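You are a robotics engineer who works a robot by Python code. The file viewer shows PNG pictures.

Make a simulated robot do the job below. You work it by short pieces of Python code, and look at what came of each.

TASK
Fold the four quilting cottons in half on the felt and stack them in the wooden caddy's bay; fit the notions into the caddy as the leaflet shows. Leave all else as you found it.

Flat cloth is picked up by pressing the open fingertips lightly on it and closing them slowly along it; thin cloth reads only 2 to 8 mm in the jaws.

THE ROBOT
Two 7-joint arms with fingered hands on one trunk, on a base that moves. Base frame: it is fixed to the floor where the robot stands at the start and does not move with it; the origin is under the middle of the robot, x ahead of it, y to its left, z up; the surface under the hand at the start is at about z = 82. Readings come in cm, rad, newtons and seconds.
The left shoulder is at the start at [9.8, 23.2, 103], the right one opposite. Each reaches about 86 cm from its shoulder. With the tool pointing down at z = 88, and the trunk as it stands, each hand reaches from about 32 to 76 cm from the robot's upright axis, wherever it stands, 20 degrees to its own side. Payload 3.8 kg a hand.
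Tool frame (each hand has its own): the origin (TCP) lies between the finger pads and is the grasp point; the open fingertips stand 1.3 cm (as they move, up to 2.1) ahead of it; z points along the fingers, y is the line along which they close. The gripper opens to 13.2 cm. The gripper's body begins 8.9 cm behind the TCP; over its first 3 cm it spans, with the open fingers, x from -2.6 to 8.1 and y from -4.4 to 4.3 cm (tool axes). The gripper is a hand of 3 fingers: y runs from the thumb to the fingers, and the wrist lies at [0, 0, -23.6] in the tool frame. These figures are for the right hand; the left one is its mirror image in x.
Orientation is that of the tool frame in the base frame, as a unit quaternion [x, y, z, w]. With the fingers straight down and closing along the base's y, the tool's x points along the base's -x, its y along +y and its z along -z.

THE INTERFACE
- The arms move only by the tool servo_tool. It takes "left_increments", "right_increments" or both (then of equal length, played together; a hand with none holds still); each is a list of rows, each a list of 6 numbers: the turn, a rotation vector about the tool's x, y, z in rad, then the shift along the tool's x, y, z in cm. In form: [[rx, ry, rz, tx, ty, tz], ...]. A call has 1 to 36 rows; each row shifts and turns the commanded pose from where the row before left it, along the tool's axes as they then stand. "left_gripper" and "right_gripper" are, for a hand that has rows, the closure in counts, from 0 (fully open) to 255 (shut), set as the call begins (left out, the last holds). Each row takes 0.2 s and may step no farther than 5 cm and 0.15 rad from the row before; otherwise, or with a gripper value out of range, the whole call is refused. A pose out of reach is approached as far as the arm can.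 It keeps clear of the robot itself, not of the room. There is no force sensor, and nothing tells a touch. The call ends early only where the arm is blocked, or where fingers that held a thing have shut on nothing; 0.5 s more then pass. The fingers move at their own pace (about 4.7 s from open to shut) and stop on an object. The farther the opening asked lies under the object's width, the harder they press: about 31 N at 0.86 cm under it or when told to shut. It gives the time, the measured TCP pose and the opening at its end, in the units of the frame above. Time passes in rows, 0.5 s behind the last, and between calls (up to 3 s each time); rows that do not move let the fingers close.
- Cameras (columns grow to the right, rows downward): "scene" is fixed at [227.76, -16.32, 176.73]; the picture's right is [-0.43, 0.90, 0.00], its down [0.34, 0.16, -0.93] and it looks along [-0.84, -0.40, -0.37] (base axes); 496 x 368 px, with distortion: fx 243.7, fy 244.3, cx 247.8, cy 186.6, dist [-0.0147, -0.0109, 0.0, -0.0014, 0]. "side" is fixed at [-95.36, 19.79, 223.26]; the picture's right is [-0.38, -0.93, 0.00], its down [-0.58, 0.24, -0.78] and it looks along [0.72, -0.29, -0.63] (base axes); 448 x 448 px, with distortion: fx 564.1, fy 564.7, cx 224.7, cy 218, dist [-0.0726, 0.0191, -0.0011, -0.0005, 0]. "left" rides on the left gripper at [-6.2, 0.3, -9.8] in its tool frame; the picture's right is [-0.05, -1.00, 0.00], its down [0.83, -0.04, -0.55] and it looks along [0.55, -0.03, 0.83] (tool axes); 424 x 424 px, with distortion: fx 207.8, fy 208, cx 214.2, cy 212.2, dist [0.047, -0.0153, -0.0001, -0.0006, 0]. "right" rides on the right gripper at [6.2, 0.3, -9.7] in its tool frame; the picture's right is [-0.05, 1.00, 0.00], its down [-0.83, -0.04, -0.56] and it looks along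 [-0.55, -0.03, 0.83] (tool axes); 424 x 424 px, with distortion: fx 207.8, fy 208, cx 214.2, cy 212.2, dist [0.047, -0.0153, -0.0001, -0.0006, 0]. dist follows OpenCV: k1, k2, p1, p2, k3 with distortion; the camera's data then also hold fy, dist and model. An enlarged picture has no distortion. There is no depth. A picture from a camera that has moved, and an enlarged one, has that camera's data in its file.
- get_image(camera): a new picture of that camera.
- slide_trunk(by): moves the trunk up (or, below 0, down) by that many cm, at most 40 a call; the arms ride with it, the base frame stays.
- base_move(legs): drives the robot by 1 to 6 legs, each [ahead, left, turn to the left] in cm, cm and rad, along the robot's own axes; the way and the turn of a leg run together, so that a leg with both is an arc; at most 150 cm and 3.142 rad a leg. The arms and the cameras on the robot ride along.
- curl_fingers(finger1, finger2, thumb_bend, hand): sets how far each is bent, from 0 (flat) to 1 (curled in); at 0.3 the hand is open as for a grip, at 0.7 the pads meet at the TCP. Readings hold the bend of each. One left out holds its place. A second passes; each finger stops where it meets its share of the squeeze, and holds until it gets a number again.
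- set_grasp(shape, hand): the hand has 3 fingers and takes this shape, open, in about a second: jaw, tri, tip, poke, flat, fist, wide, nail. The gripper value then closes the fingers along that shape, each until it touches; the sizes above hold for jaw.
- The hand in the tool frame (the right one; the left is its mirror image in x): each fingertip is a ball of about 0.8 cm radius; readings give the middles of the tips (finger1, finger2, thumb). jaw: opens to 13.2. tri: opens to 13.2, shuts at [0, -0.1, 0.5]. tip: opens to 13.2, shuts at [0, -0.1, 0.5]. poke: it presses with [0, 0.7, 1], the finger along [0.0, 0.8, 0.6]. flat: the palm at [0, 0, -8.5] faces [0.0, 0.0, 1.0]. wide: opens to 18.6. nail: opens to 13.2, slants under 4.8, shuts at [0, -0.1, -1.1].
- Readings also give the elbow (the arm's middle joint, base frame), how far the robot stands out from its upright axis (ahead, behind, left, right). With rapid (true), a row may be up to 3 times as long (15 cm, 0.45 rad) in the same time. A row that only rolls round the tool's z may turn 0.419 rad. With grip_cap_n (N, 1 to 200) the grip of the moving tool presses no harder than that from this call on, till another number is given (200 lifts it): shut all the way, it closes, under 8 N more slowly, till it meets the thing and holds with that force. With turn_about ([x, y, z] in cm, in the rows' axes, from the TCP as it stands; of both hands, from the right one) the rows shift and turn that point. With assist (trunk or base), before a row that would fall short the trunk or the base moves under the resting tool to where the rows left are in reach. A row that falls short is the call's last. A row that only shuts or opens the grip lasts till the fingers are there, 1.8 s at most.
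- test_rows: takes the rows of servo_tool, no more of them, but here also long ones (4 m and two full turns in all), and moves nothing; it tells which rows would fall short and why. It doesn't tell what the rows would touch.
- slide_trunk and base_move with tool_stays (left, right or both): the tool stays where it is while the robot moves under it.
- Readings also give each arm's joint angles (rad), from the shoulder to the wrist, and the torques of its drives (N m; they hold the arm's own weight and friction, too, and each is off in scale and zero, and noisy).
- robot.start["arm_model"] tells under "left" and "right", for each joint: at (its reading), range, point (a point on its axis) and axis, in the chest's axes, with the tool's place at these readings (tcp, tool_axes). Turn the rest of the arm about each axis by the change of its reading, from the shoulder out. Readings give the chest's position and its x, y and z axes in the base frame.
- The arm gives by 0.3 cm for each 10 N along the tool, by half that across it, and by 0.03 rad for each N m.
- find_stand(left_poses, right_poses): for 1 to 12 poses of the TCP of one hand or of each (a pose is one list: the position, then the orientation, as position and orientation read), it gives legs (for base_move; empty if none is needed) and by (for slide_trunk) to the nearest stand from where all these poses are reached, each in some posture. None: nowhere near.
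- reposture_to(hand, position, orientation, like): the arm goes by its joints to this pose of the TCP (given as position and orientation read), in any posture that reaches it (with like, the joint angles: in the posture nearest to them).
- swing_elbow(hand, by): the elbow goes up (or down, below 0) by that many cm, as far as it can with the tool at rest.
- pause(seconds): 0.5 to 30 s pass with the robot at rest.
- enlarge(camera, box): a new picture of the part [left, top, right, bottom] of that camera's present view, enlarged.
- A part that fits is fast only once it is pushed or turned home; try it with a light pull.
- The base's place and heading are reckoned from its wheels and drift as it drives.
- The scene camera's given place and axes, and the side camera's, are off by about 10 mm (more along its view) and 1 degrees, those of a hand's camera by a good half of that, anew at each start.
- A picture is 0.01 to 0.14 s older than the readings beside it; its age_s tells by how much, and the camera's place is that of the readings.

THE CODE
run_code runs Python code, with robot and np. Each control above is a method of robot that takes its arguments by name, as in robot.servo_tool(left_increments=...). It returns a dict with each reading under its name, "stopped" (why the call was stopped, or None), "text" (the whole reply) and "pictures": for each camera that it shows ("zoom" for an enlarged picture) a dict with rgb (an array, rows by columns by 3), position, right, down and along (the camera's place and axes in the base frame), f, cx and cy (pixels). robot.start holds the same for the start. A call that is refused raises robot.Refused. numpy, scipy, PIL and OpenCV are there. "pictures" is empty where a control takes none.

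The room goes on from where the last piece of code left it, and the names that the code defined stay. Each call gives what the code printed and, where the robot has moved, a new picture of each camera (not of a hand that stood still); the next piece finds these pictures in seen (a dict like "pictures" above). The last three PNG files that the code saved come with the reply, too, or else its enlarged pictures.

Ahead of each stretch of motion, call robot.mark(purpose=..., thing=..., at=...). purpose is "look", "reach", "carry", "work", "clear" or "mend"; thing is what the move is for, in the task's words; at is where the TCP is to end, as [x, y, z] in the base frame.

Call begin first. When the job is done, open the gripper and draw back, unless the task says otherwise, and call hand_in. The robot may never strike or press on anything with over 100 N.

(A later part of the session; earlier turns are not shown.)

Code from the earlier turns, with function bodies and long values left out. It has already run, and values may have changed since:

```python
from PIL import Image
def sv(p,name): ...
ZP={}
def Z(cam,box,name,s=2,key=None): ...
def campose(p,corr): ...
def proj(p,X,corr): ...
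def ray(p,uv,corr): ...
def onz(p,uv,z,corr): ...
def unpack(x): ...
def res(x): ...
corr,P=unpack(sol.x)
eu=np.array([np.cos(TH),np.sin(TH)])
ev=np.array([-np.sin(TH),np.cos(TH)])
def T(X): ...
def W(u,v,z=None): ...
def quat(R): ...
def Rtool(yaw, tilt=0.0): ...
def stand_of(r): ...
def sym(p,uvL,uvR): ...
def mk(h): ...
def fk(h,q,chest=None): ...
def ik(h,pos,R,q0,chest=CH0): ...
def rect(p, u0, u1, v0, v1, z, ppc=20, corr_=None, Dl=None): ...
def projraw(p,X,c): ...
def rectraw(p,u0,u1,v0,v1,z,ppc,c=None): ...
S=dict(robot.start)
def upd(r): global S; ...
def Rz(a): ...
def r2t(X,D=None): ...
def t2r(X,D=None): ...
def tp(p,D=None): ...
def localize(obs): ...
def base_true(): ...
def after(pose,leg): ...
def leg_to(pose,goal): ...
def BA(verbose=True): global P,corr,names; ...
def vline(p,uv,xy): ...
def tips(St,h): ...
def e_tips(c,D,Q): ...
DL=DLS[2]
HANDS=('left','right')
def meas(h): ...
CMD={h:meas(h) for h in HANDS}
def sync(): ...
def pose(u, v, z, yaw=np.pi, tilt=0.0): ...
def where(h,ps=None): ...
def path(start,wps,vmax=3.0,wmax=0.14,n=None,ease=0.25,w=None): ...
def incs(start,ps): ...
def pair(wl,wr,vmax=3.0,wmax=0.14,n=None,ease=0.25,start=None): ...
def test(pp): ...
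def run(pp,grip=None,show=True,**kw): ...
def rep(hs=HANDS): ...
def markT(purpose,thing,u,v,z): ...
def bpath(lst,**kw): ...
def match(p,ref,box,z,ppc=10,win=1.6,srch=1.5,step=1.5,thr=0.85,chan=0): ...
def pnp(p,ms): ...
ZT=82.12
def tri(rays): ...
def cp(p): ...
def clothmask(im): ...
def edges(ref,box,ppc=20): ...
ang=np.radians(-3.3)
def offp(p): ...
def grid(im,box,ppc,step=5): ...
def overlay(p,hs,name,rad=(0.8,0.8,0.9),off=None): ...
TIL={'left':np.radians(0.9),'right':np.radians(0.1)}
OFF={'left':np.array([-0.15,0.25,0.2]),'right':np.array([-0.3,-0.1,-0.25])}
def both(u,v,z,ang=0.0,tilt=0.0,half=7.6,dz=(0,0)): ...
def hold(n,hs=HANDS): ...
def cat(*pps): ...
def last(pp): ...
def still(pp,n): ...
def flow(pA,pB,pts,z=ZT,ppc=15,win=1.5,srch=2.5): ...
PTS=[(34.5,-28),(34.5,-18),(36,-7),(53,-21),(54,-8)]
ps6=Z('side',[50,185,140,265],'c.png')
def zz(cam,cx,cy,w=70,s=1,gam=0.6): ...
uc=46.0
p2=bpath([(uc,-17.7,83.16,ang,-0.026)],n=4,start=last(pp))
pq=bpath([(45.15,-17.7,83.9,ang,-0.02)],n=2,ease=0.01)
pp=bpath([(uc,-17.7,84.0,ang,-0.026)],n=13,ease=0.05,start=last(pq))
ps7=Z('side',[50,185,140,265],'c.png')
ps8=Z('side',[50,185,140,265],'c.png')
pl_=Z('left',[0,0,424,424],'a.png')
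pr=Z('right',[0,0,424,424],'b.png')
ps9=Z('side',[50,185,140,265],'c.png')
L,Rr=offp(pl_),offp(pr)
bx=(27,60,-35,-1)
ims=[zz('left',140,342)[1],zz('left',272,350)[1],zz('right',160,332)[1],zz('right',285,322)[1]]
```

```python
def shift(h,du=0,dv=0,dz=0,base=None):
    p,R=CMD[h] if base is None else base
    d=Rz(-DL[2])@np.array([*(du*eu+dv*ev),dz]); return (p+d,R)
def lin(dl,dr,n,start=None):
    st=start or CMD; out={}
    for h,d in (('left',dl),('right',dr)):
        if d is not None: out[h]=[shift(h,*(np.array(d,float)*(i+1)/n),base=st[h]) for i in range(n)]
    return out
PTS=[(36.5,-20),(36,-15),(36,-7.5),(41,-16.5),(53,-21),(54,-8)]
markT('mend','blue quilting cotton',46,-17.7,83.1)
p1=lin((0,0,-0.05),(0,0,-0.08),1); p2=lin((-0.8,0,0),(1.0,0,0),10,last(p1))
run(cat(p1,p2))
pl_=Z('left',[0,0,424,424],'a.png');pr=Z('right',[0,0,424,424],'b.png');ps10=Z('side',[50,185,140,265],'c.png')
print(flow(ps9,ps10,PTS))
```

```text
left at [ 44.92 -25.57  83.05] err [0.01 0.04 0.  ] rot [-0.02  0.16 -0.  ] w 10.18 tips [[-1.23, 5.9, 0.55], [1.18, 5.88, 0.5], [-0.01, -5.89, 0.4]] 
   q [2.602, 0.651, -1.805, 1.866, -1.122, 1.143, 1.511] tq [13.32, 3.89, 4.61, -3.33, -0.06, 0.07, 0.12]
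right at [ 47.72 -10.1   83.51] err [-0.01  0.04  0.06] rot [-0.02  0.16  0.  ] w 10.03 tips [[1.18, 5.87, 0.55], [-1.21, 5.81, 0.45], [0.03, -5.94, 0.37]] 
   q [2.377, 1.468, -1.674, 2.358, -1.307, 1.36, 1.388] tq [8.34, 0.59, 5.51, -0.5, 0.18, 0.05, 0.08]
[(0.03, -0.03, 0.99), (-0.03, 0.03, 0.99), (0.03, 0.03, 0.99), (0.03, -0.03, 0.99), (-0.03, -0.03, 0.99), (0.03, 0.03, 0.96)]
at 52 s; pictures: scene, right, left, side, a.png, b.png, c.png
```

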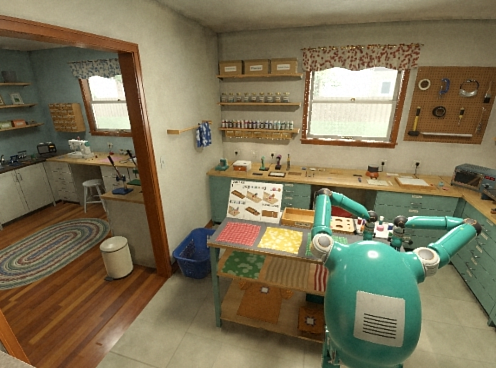

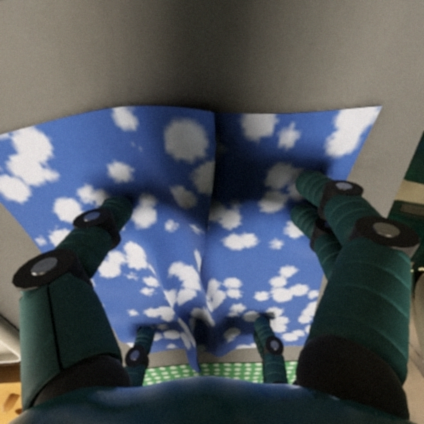

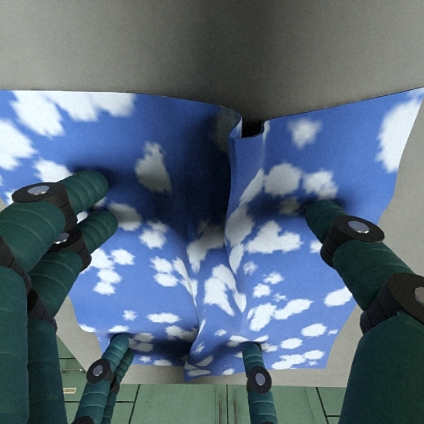

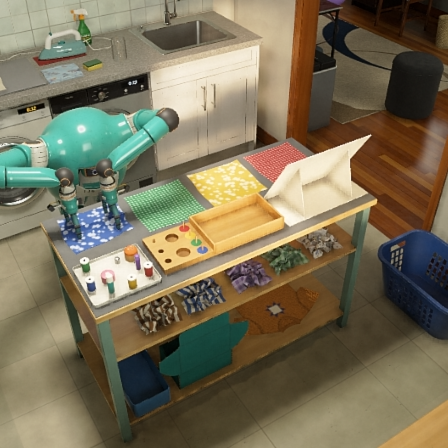

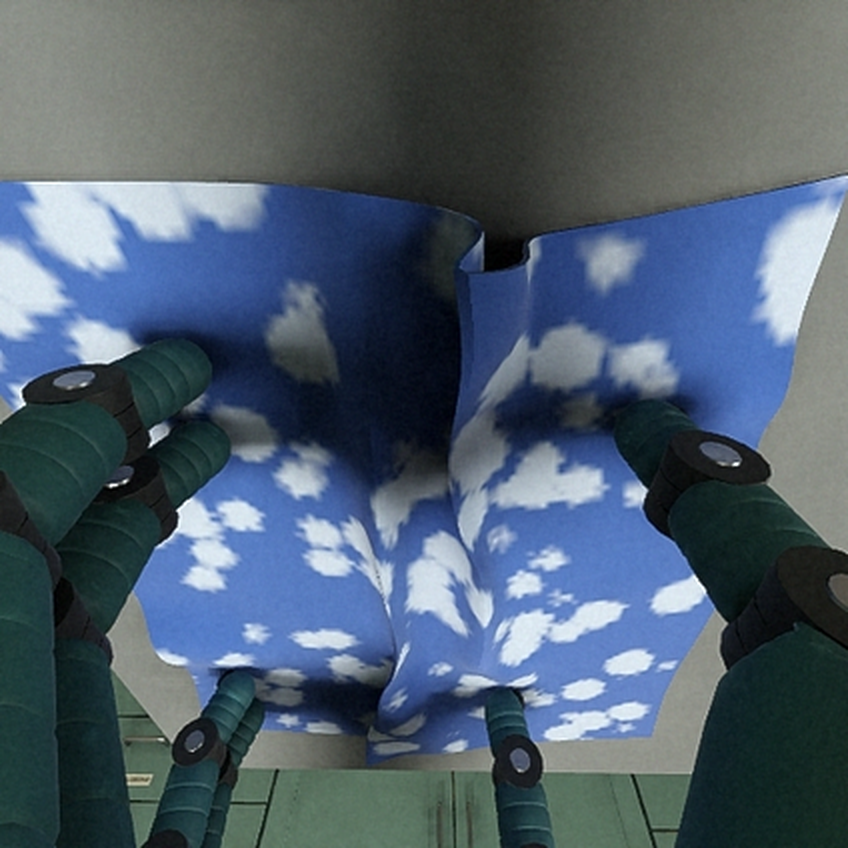

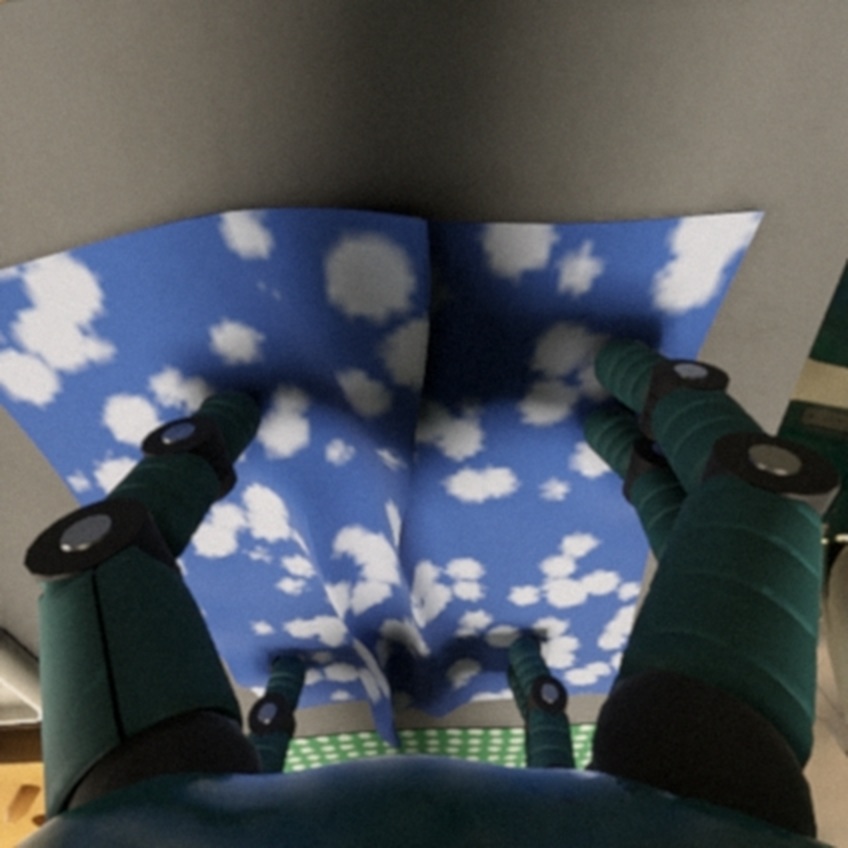

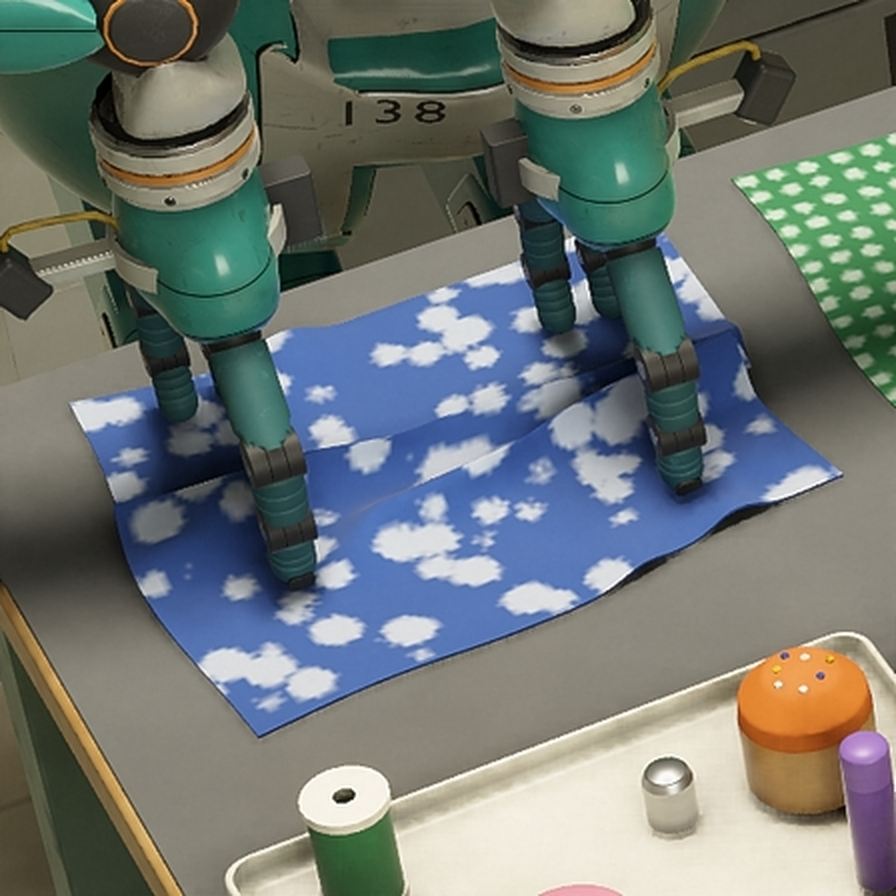

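```python
p1=lin((0,0,-0.2),(0,0,-0.2),2); run(p1)
p2=lin((-0.8,0,0),(0.8,0,0),8); run(p2)
pl_=Z('left',[0,0,424,424],'a.png');pr=Z('right',[0,0,424,424],'b.png');ps11=Z('side',[50,185,140,265],'c.png')
print(flow(ps10,ps11,PTS))
```

```text
left at [ 44.92 -25.57  83.02] err [0.01 0.04 0.17] rot [-0.03  0.32 -0.  ] w 10.16 tips [[-1.2, 5.9, 0.5], [1.18, 5.88, 0.5], [-0.01, -5.89, 0.4]] 
   q [2.602, 0.651, -1.806, 1.868, -1.126, 1.141, 1.513] tq [11.45, 2.07, 3.84, -2.99, 0.02, -0.16, 0.18]
right at [ 47.72 -10.1   83.45] err [-0.01  0.04  0.2 ] rot [-0.05  0.48  0.  ] w 10.03 tips [[1.18, 5.87, 0.55], [-1.21, 5.81, 0.45], [0.03, -5.94, 0.37]] 
   q [2.375, 1.468, -1.674, 2.361, -1.314, 1.358, 1.391] tq [7.63, 0.67, 4.51, -0.11, 0.24, -0.1, 0.13]
left at [ 44.26 -25.58  83.01] err [0.15 0.07 0.16] rot [ 0.13  0.34 -0.16] w 10.14 tips [[-1.2, 5.9, 0.5], [1.18, 5.88, 0.5], [-0.01, -5.89, 0.4]] 
   q [2.594, 0.651, -1.806, 1.847, -1.127, 1.148, 1.492] tq [12.3, 4.02, 3.5, -3.75, -0.53, 0.14, 0.12]
right at [ 48.52 -10.06  83.45] err [-0.01  0.08  0.2 ] rot [-0.03  0.32  0.09] w 10.12 tips [[1.18, 5.87, 0.55], [-1.24, 5.89, 0.46], [0.02, -6.02, 0.33]] 
   q [2.375, 1.478, -1.67, 2.389, -1.314, 1.356, 1.407] tq [7.78, 0.79, 4.25, 0.33, 0.59, 0.33, 0.11]
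[(-0.03, 0.03, 1.0), (-0.03, 0.03, 1.0), (0.03, 0.03, 0.99), (0.03, -0.03, 0.99), (0.03, -0.03, 0.99), (0.17, 0.1, 0.98)]
at 55 s; pictures: scene, right, left, side, a.png, b.png, c.png
```

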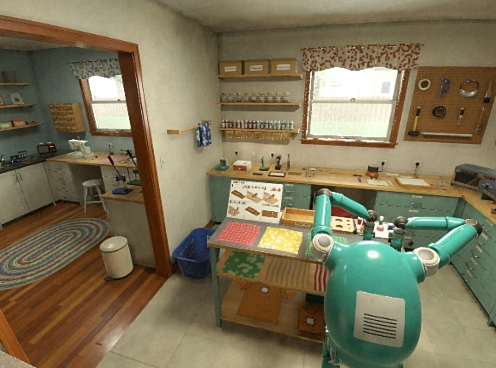

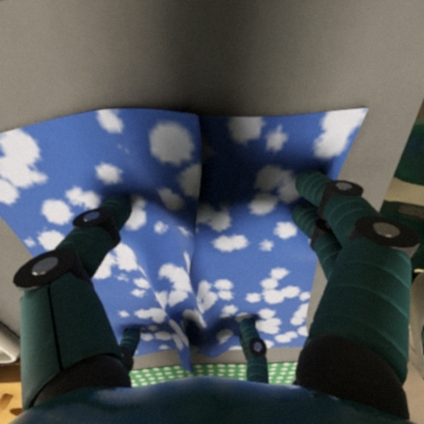

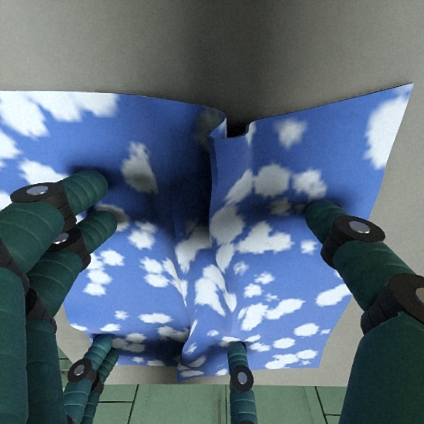

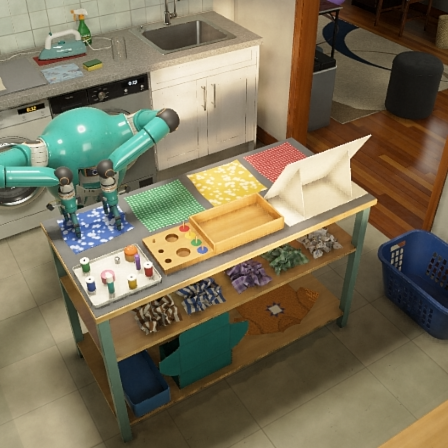

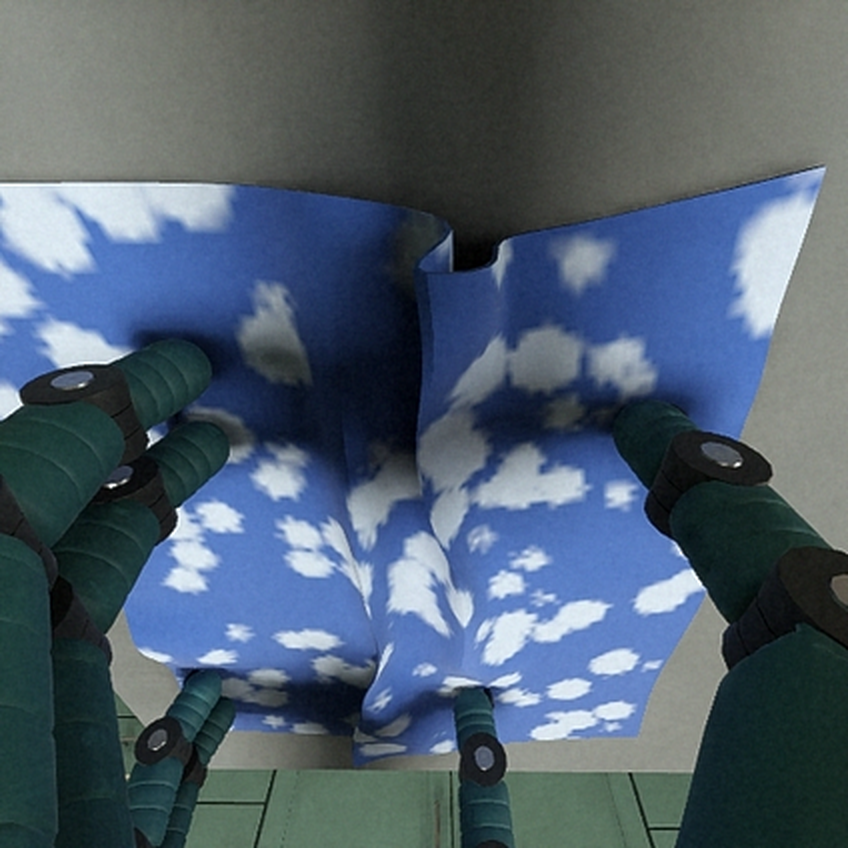

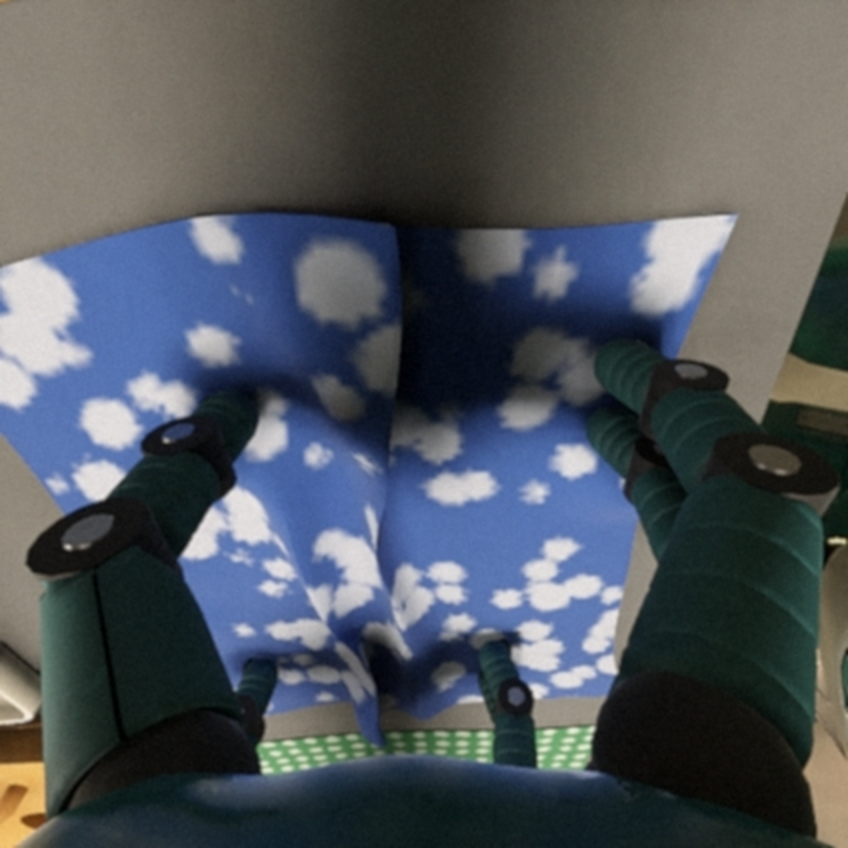

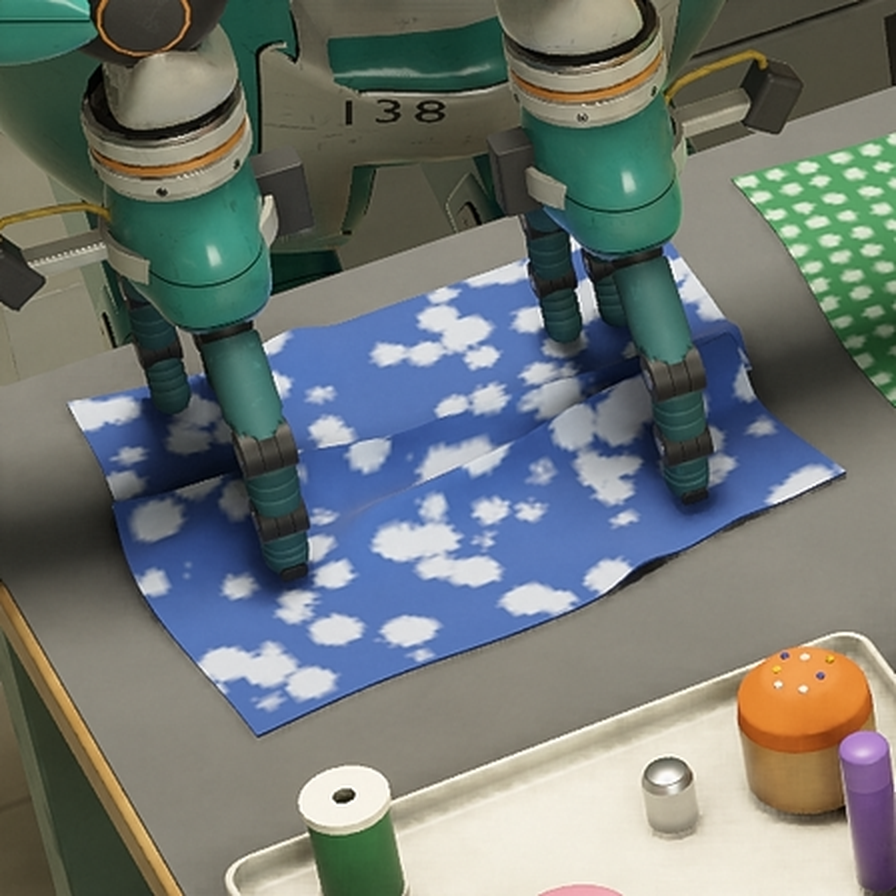

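```python
ims=[zz('left',237,350,60)[1],zz('right',130,336,60)[1],zz('left',318,210,70)[1],zz('right',115,205,70)[1]]
Image.fromarray(np.vstack([np.hstack(ims[:2]),np.hstack(ims[2:])])).resize((1100,1100),Image.LANCZOS).save('a.png')
Z('left',[185,90,275,180],'b.png'); Z('side',[68,222,92,246],'c.png');
```

```text
at 55 s; pictures: a.png, b.png, c.png
```

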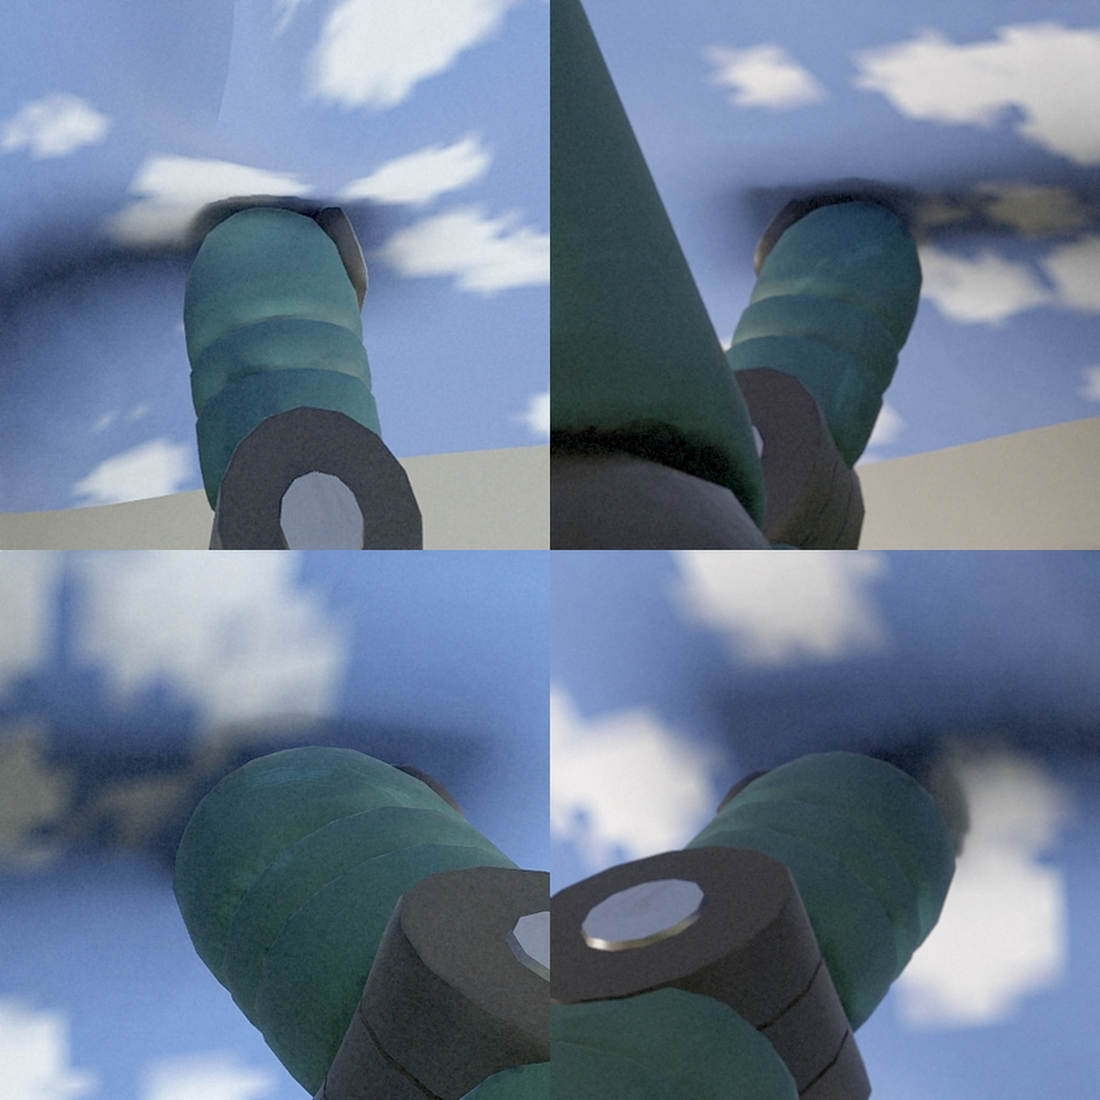

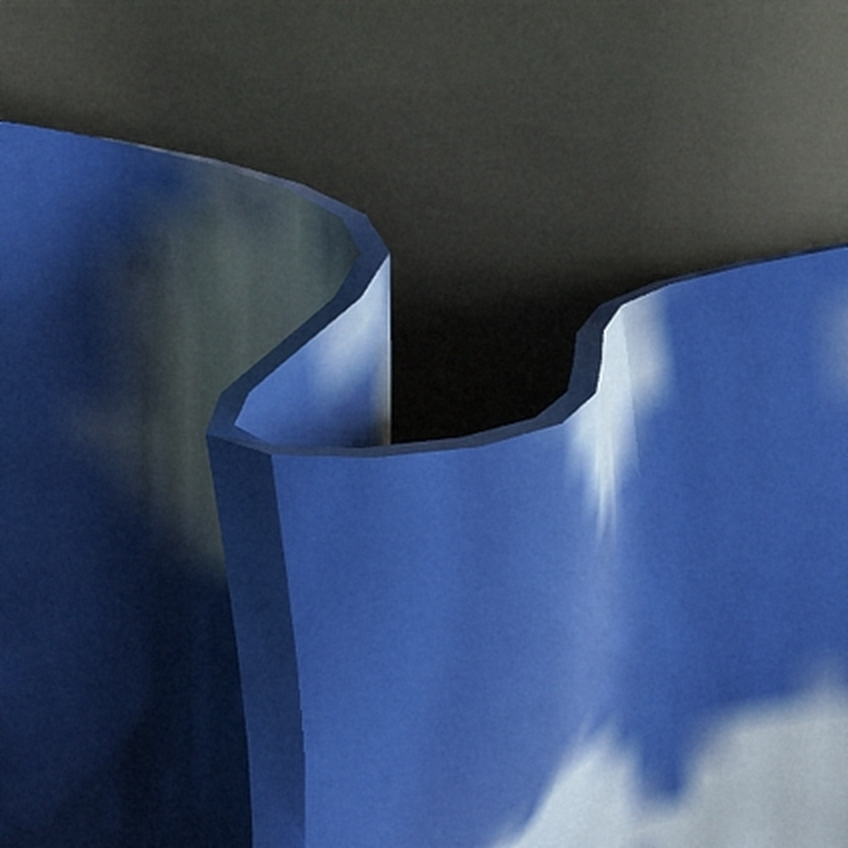

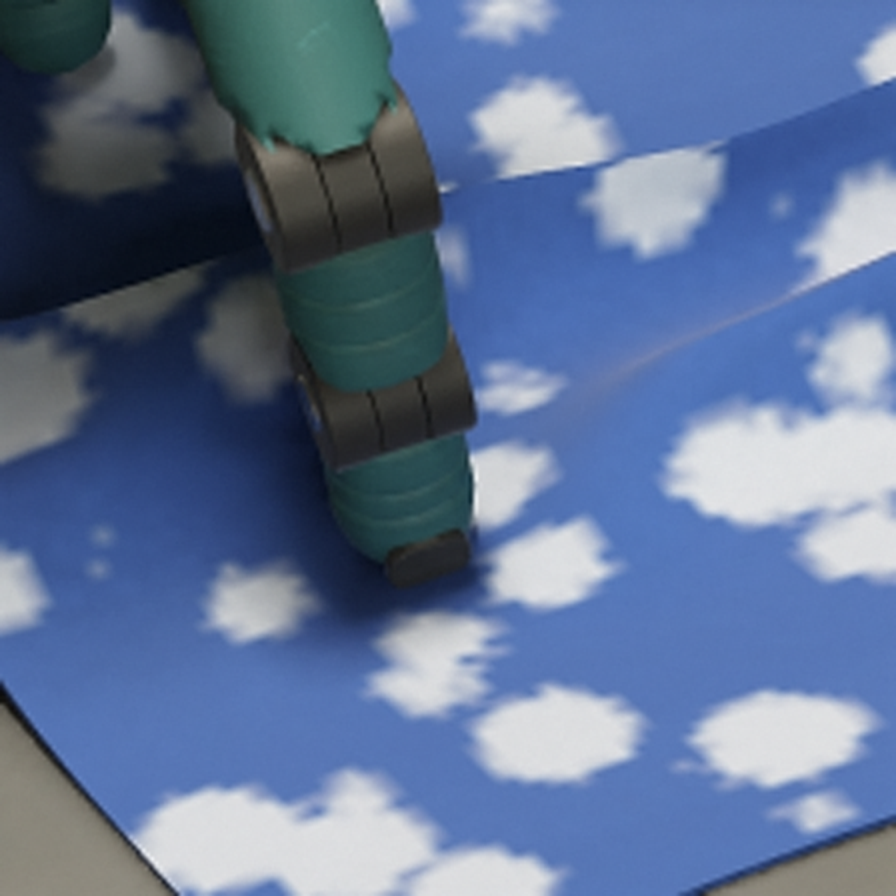

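```python
def one(h,u,v,z,ang=0.0,tilt=0.0):
    return pose(*(np.array([u,v,z])-OFF[h]),np.pi+ang,tilt+TIL[h])
a_=np.radians(0.0)
markT('mend','blue quilting cotton',45.4,-17.7,83.2)
up=lin((0,0,0.7),(0,0,0.7),2)
p1=pair([one('left',45.9,-25.3,83.9,a_,-0.015),one('left',45.9,-25.3,83.2,a_,-0.015)],[one('right',45.0,-10.1,83.9,a_,0.006),one('right',45.0,-10.1,83.2,a_,0.006)],n=11,start=last(up),ease=0.1,vmax=0.5)
run(up,show=False)
run(p1,grip=118)
ps12=Z('side',[50,185,140,265],'c.png'); print(flow(ps11,ps12,PTS))
markT('work','blue quilting cotton',45.4,-17.7,83.2)
run(hold(5),grip=150,show=False); run(hold(5),grip=182)
pl_=Z('left',[0,0,424,424],'a.png');pr=Z('right',[0,0,424,424],'b.png');ps13=Z('side',[50,185,140,265],'c.png')
print(flow(ps12,ps13,PTS))
```

```text
left at [ 46.05 -25.51  83.11] err [-0.01  0.04  0.11] rot [0.15 0.14 0.13] w 7.08 tips [[-1.25, 4.31, 0.47], [1.21, 4.26, 0.46], [-0.03, -4.46, 0.42]] 
   q [2.621, 0.651, -1.806, 1.911, -1.134, 1.119, 1.62] tq [11.93, 2.68, 4.69, -3.45, 0.07, -0.04, 0.03]
right at [45.3  -9.93 83.59] err [-0.01  0.06  0.14] rot [-0.04  0.12  0.13] w 7.02 tips [[1.12, 4.29, 0.46], [-1.25, 4.34, 0.52], [0.03, -4.36, 0.49]] 
   q [2.349, 1.457, -1.651, 2.299, -1.337, 1.363, 1.29] tq [8.04, 0.79, 5.04, -0.31, -0.03, -0.08, 0.08]
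[(-0.1, 0.03, 1.0), (-0.03, 0.03, 0.99), (0.03, 0.03, 0.99), (-0.03, -0.03, 1.0), (-0.03, -0.03, 0.99), (-0.03, -0.17, 0.88)]
STOPPED stopped in row 1 (right hand): the held thing left the tool; the commanded pose is now the measured one
left at [ 46.02 -25.51  83.13] err [-0.04  0.03  0.13] rot [ 0.17 -0.02  0.13] w 5.39 tips [[-1.19, 3.52, 0.52], [1.2, 3.57, 0.44], [-0.05, -3.6, 0.52]] 
   q [2.62, 0.653, -1.806, 1.909, -1.133, 1.121, 1.616] tq [12.62, 2.95, 4.18, -3.66, -0.05, 0.12, 0.1]
right at [45.3  -9.94 83.63] err [-0.01  0.05  0.18] rot [-0.04  0.12  0.13] w 1.83 tips [[1.27, 1.81, 0.48], [-1.2, 1.68, 0.51], [-0.03, -1.63, 0.46]] 
   q [2.349, 1.457, -1.651, 2.299, -1.337, 1.365, 1.288] tq [9.07, 0.6, 5.36, -0.65, 0.04, 0.01, 0.04]
[(0.23, 0.57, 0.97), (0.7, 0.43, 0.94), (1.63, 0.3, 0.95), (1.23, -0.3, 0.85), (-0.43, 0.1, 0.99), (-0.77, 0.1, 0.89)]
at 66 s; pictures: scene, right, left, side, a.png, b.png, c.png
```

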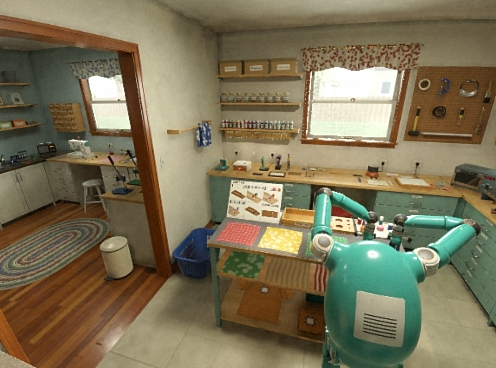

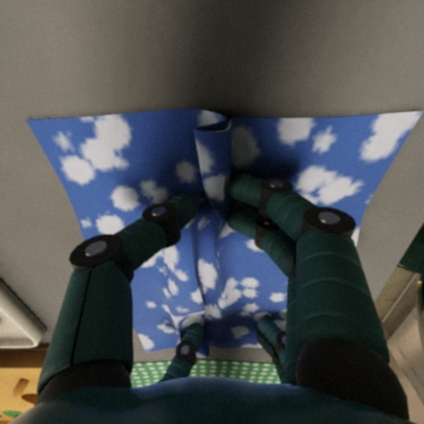

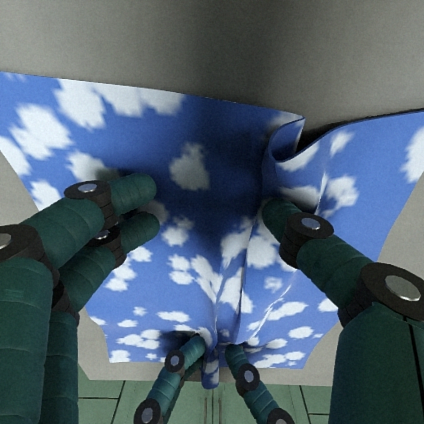

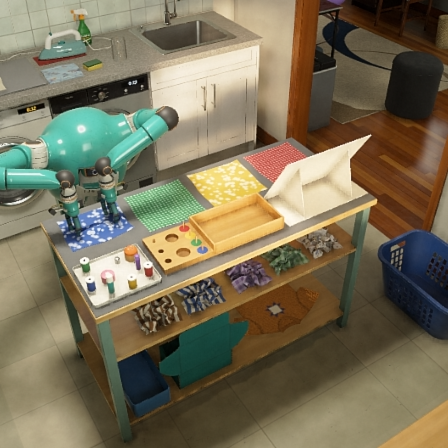

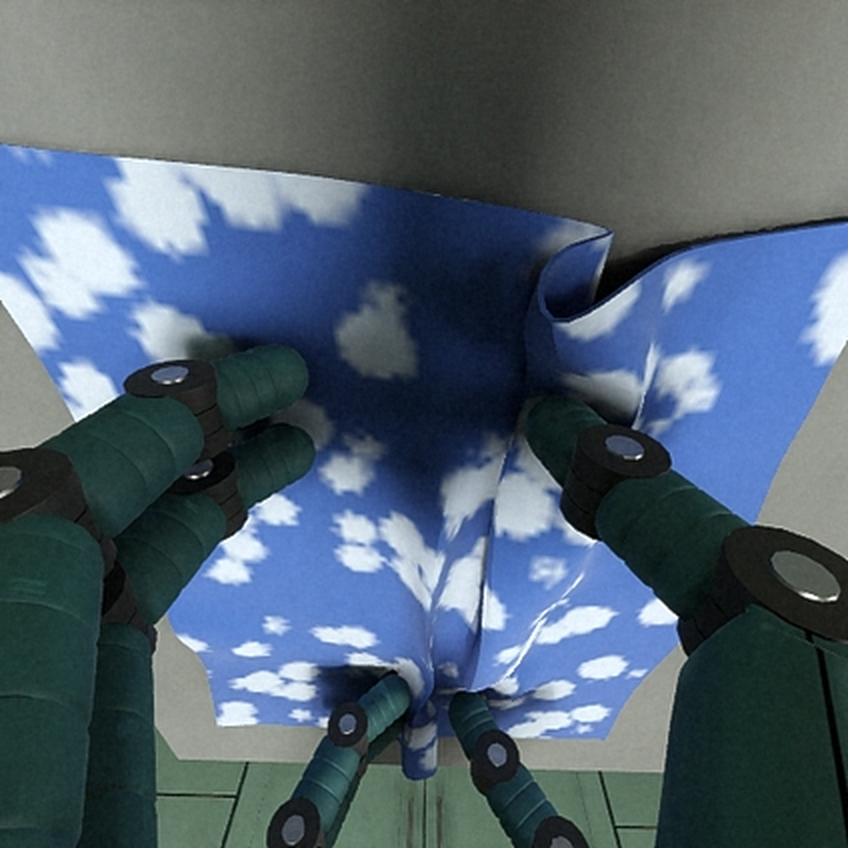

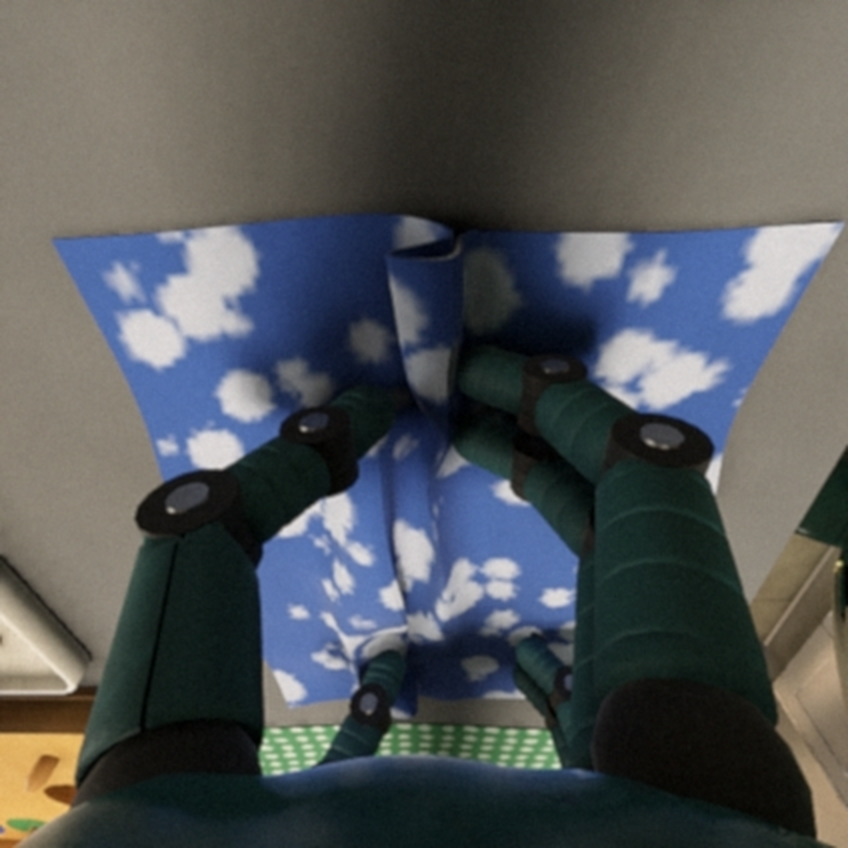

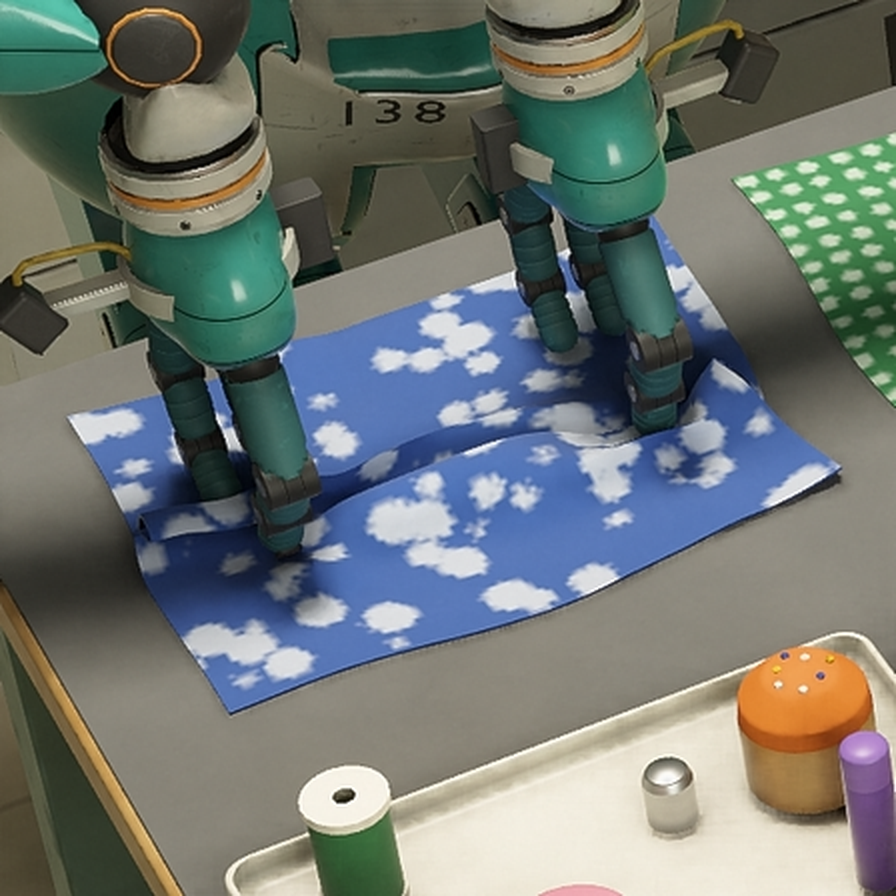

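```python
def run(pp,grip=None,show=True,**kw):
    a={h+'_increments':incs(CMD[h],ps) for h,ps in pp.items()}
    if grip is not None:
        for h in pp: a[h+'_gripper']=int(grip[h] if isinstance(grip,dict) else grip)
    r=upd(robot.servo_tool(**a,**kw))
    for h,ps in pp.items(): CMD[h]=ps[-1]
    if show: rep(list(pp))
    if r['stopped']:
        print('STOPPED',r['stopped']); sync()
    return r
sync()
p1=lin((0,0,-0.05),(0,0,-0.05),1)
r=run(cat(p1,still(p1,13)),grip=255); print(S['time'])
pl_=Z('left',[0,0,424,424],'a.png');pr=Z('right',[0,0,424,424],'b.png');ps14=Z('side',[50,185,140,265],'c.png')
print(flow(ps13,ps14,PTS))
```

```text
left at [ 45.98 -25.51  83.1 ] err [-0.03 -0.01  0.02] rot [ 0.09 -0.07 -0.  ] w 5.51 tips [[-1.19, 3.52, 0.52], [1.18, 3.53, 0.53], [-0.01, -3.7, 0.35]] 
   q [2.618, 0.653, -1.806, 1.908, -1.133, 1.121, 1.614] tq [11.56, 2.93, 4.23, -2.33, 0.25, 0.01, 0.11]
right at [45.29 -9.97 83.8 ] err [ 0.   -0.03  0.22] rot [0. 0. 0.] w 0.87 tips [[1.21, 0.82, 0.32], [-1.16, 0.71, 0.25], [-0.04, -0.47, 0.02]] 
   q [2.353, 1.457, -1.648, 2.297, -1.332, 1.367, 1.288] tq [8.04, 0.79, 4.39, -0.8, -0.18, 0.13, 0.07]
74.3
[(0.1, 0.1, 1.0), (0.17, 0.1, 0.99), (0.7, 0.03, 0.97), (0.23, 0.03, 0.99), (-0.43, 0.23, 0.92), (-1.17, -0.37, 0.93)]
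at 74 s; pictures: scene, right, side, a.png, b.png, c.png
```

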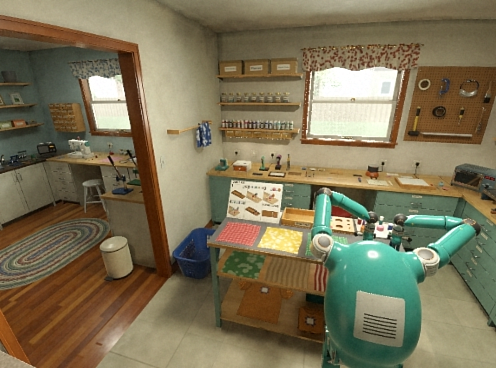

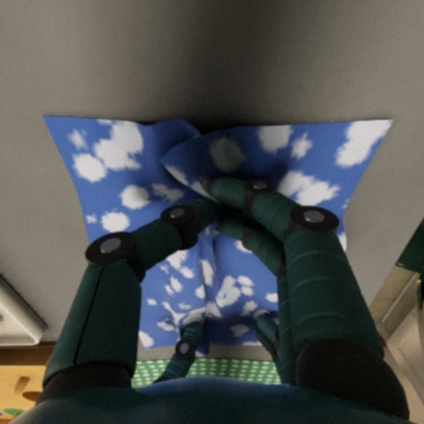

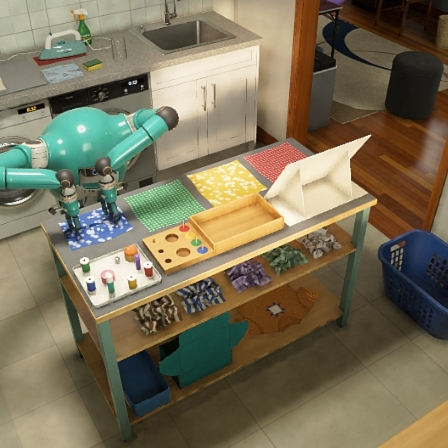

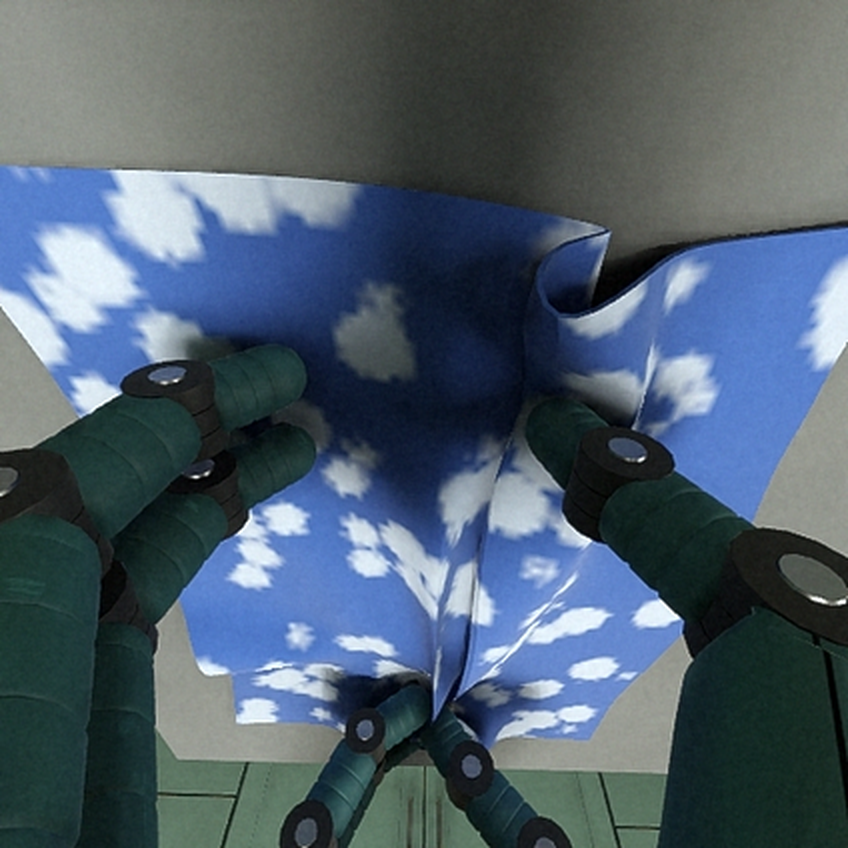

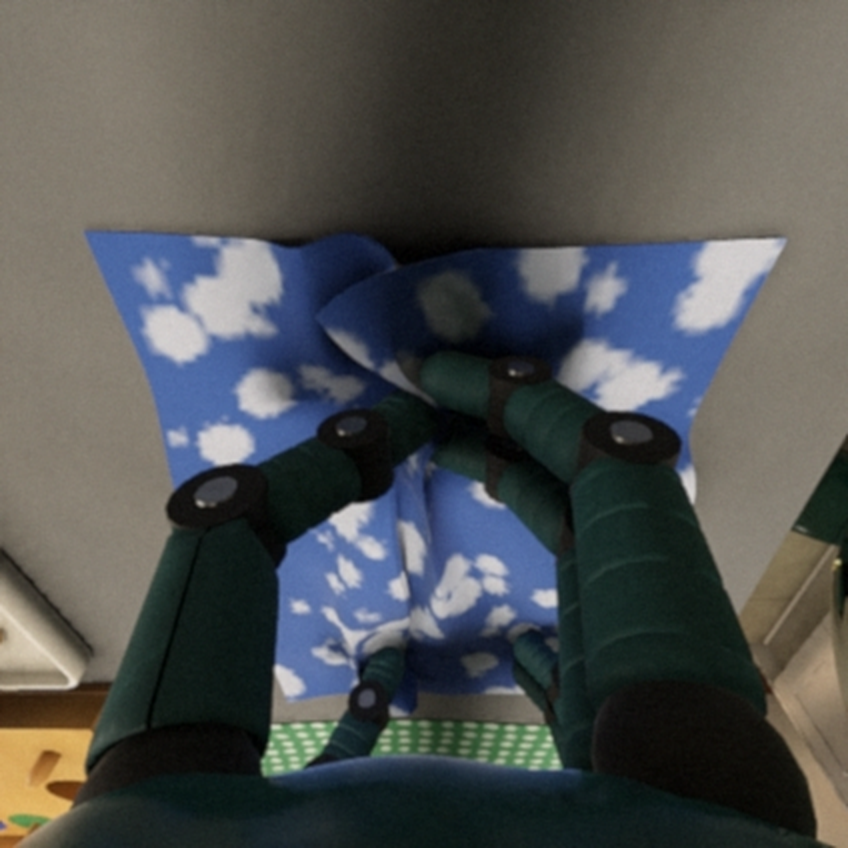

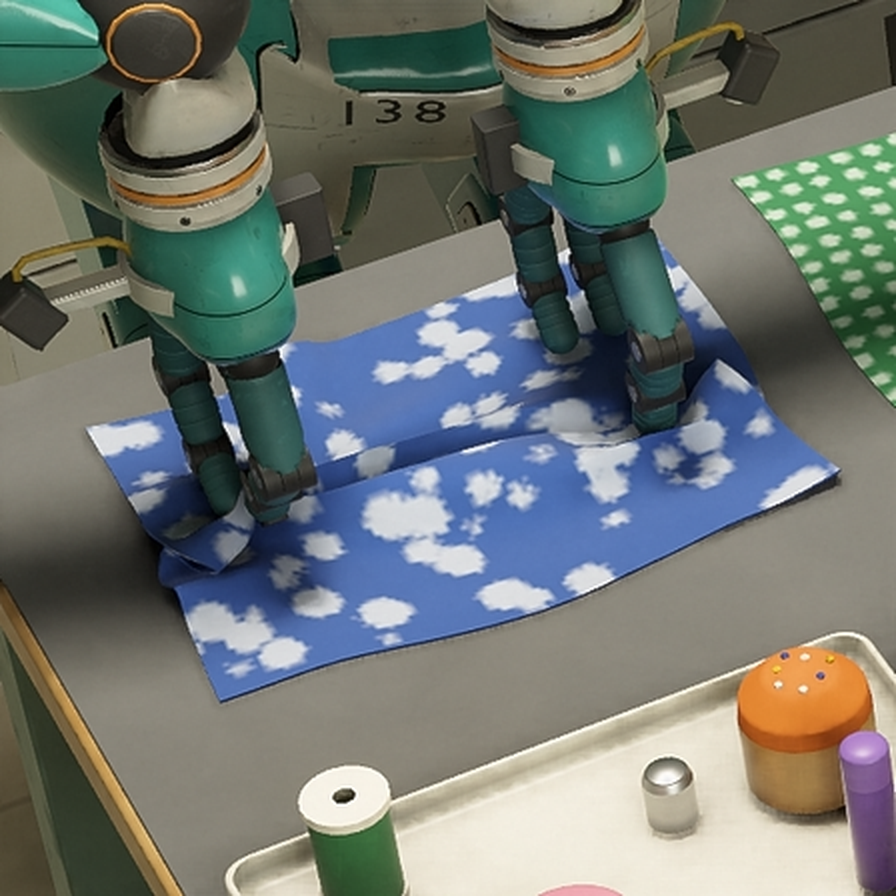

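```python
def run(pp,grip=None,show=True,**kw):
    a={h+'_increments':incs(CMD[h],ps) for h,ps in pp.items()}
    if grip is not None:
        for h in pp: a[h+'_gripper']=int(grip[h] if isinstance(grip,dict) else grip)
    r=upd(robot.servo_tool(**a,**kw))
    for h,ps in pp.items(): CMD[h]=ps[-1]
    if show: rep(list(pp))
    if r['stopped']:
        print('STOPPED',r['stopped'])
        for h in pp:
            if h+' hand' in r['stopped'] or not any(k+' hand' in r['stopped'] for k in HANDS): CMD[h]=meas(h)
            else: print('  (',h,'command uncertain)'); CMD[h]=meas(h)
    return r
CMD['left']=shift('left',0.04,0,-0.13)
p1=lin((0,0,0.17),None,1)
r=run(cat(p1,still(p1,6)),grip=255); print(S['time'],S['left_bend'])
pl_=Z('left',[0,0,424,424],'a.png');pr=Z('right',[0,0,424,424],'b.png');ps15=Z('side',[50,185,140,265],'c.png')
print(flow(ps14,ps15,PTS))
```

```text
left at [ 46.   -25.53  83.16] err [-0.05 -0.03  0.04] rot [0. 0. 0.] w 5.51 tips [[-1.18, 3.65, 0.48], [1.18, 3.5, 0.42], [-0.01, -3.7, 0.35]] 
   q [2.62, 0.653, -1.806, 1.909, -1.133, 1.121, 1.616] tq [12.86, 3.02, 5.05, -3.1, 0.21, 0.08, 0.12]
76.0 [0.53, 0.53, 0.53]
[(-0.03, -0.03, 0.99), (-0.03, -0.03, 0.99), (0.03, 0.03, 0.98), (0.03, -0.03, 0.99), (-0.03, 0.03, 0.99), (-0.03, -0.03, 0.99)]
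at 76 s; pictures: scene, side, a.png, b.png, c.png
```

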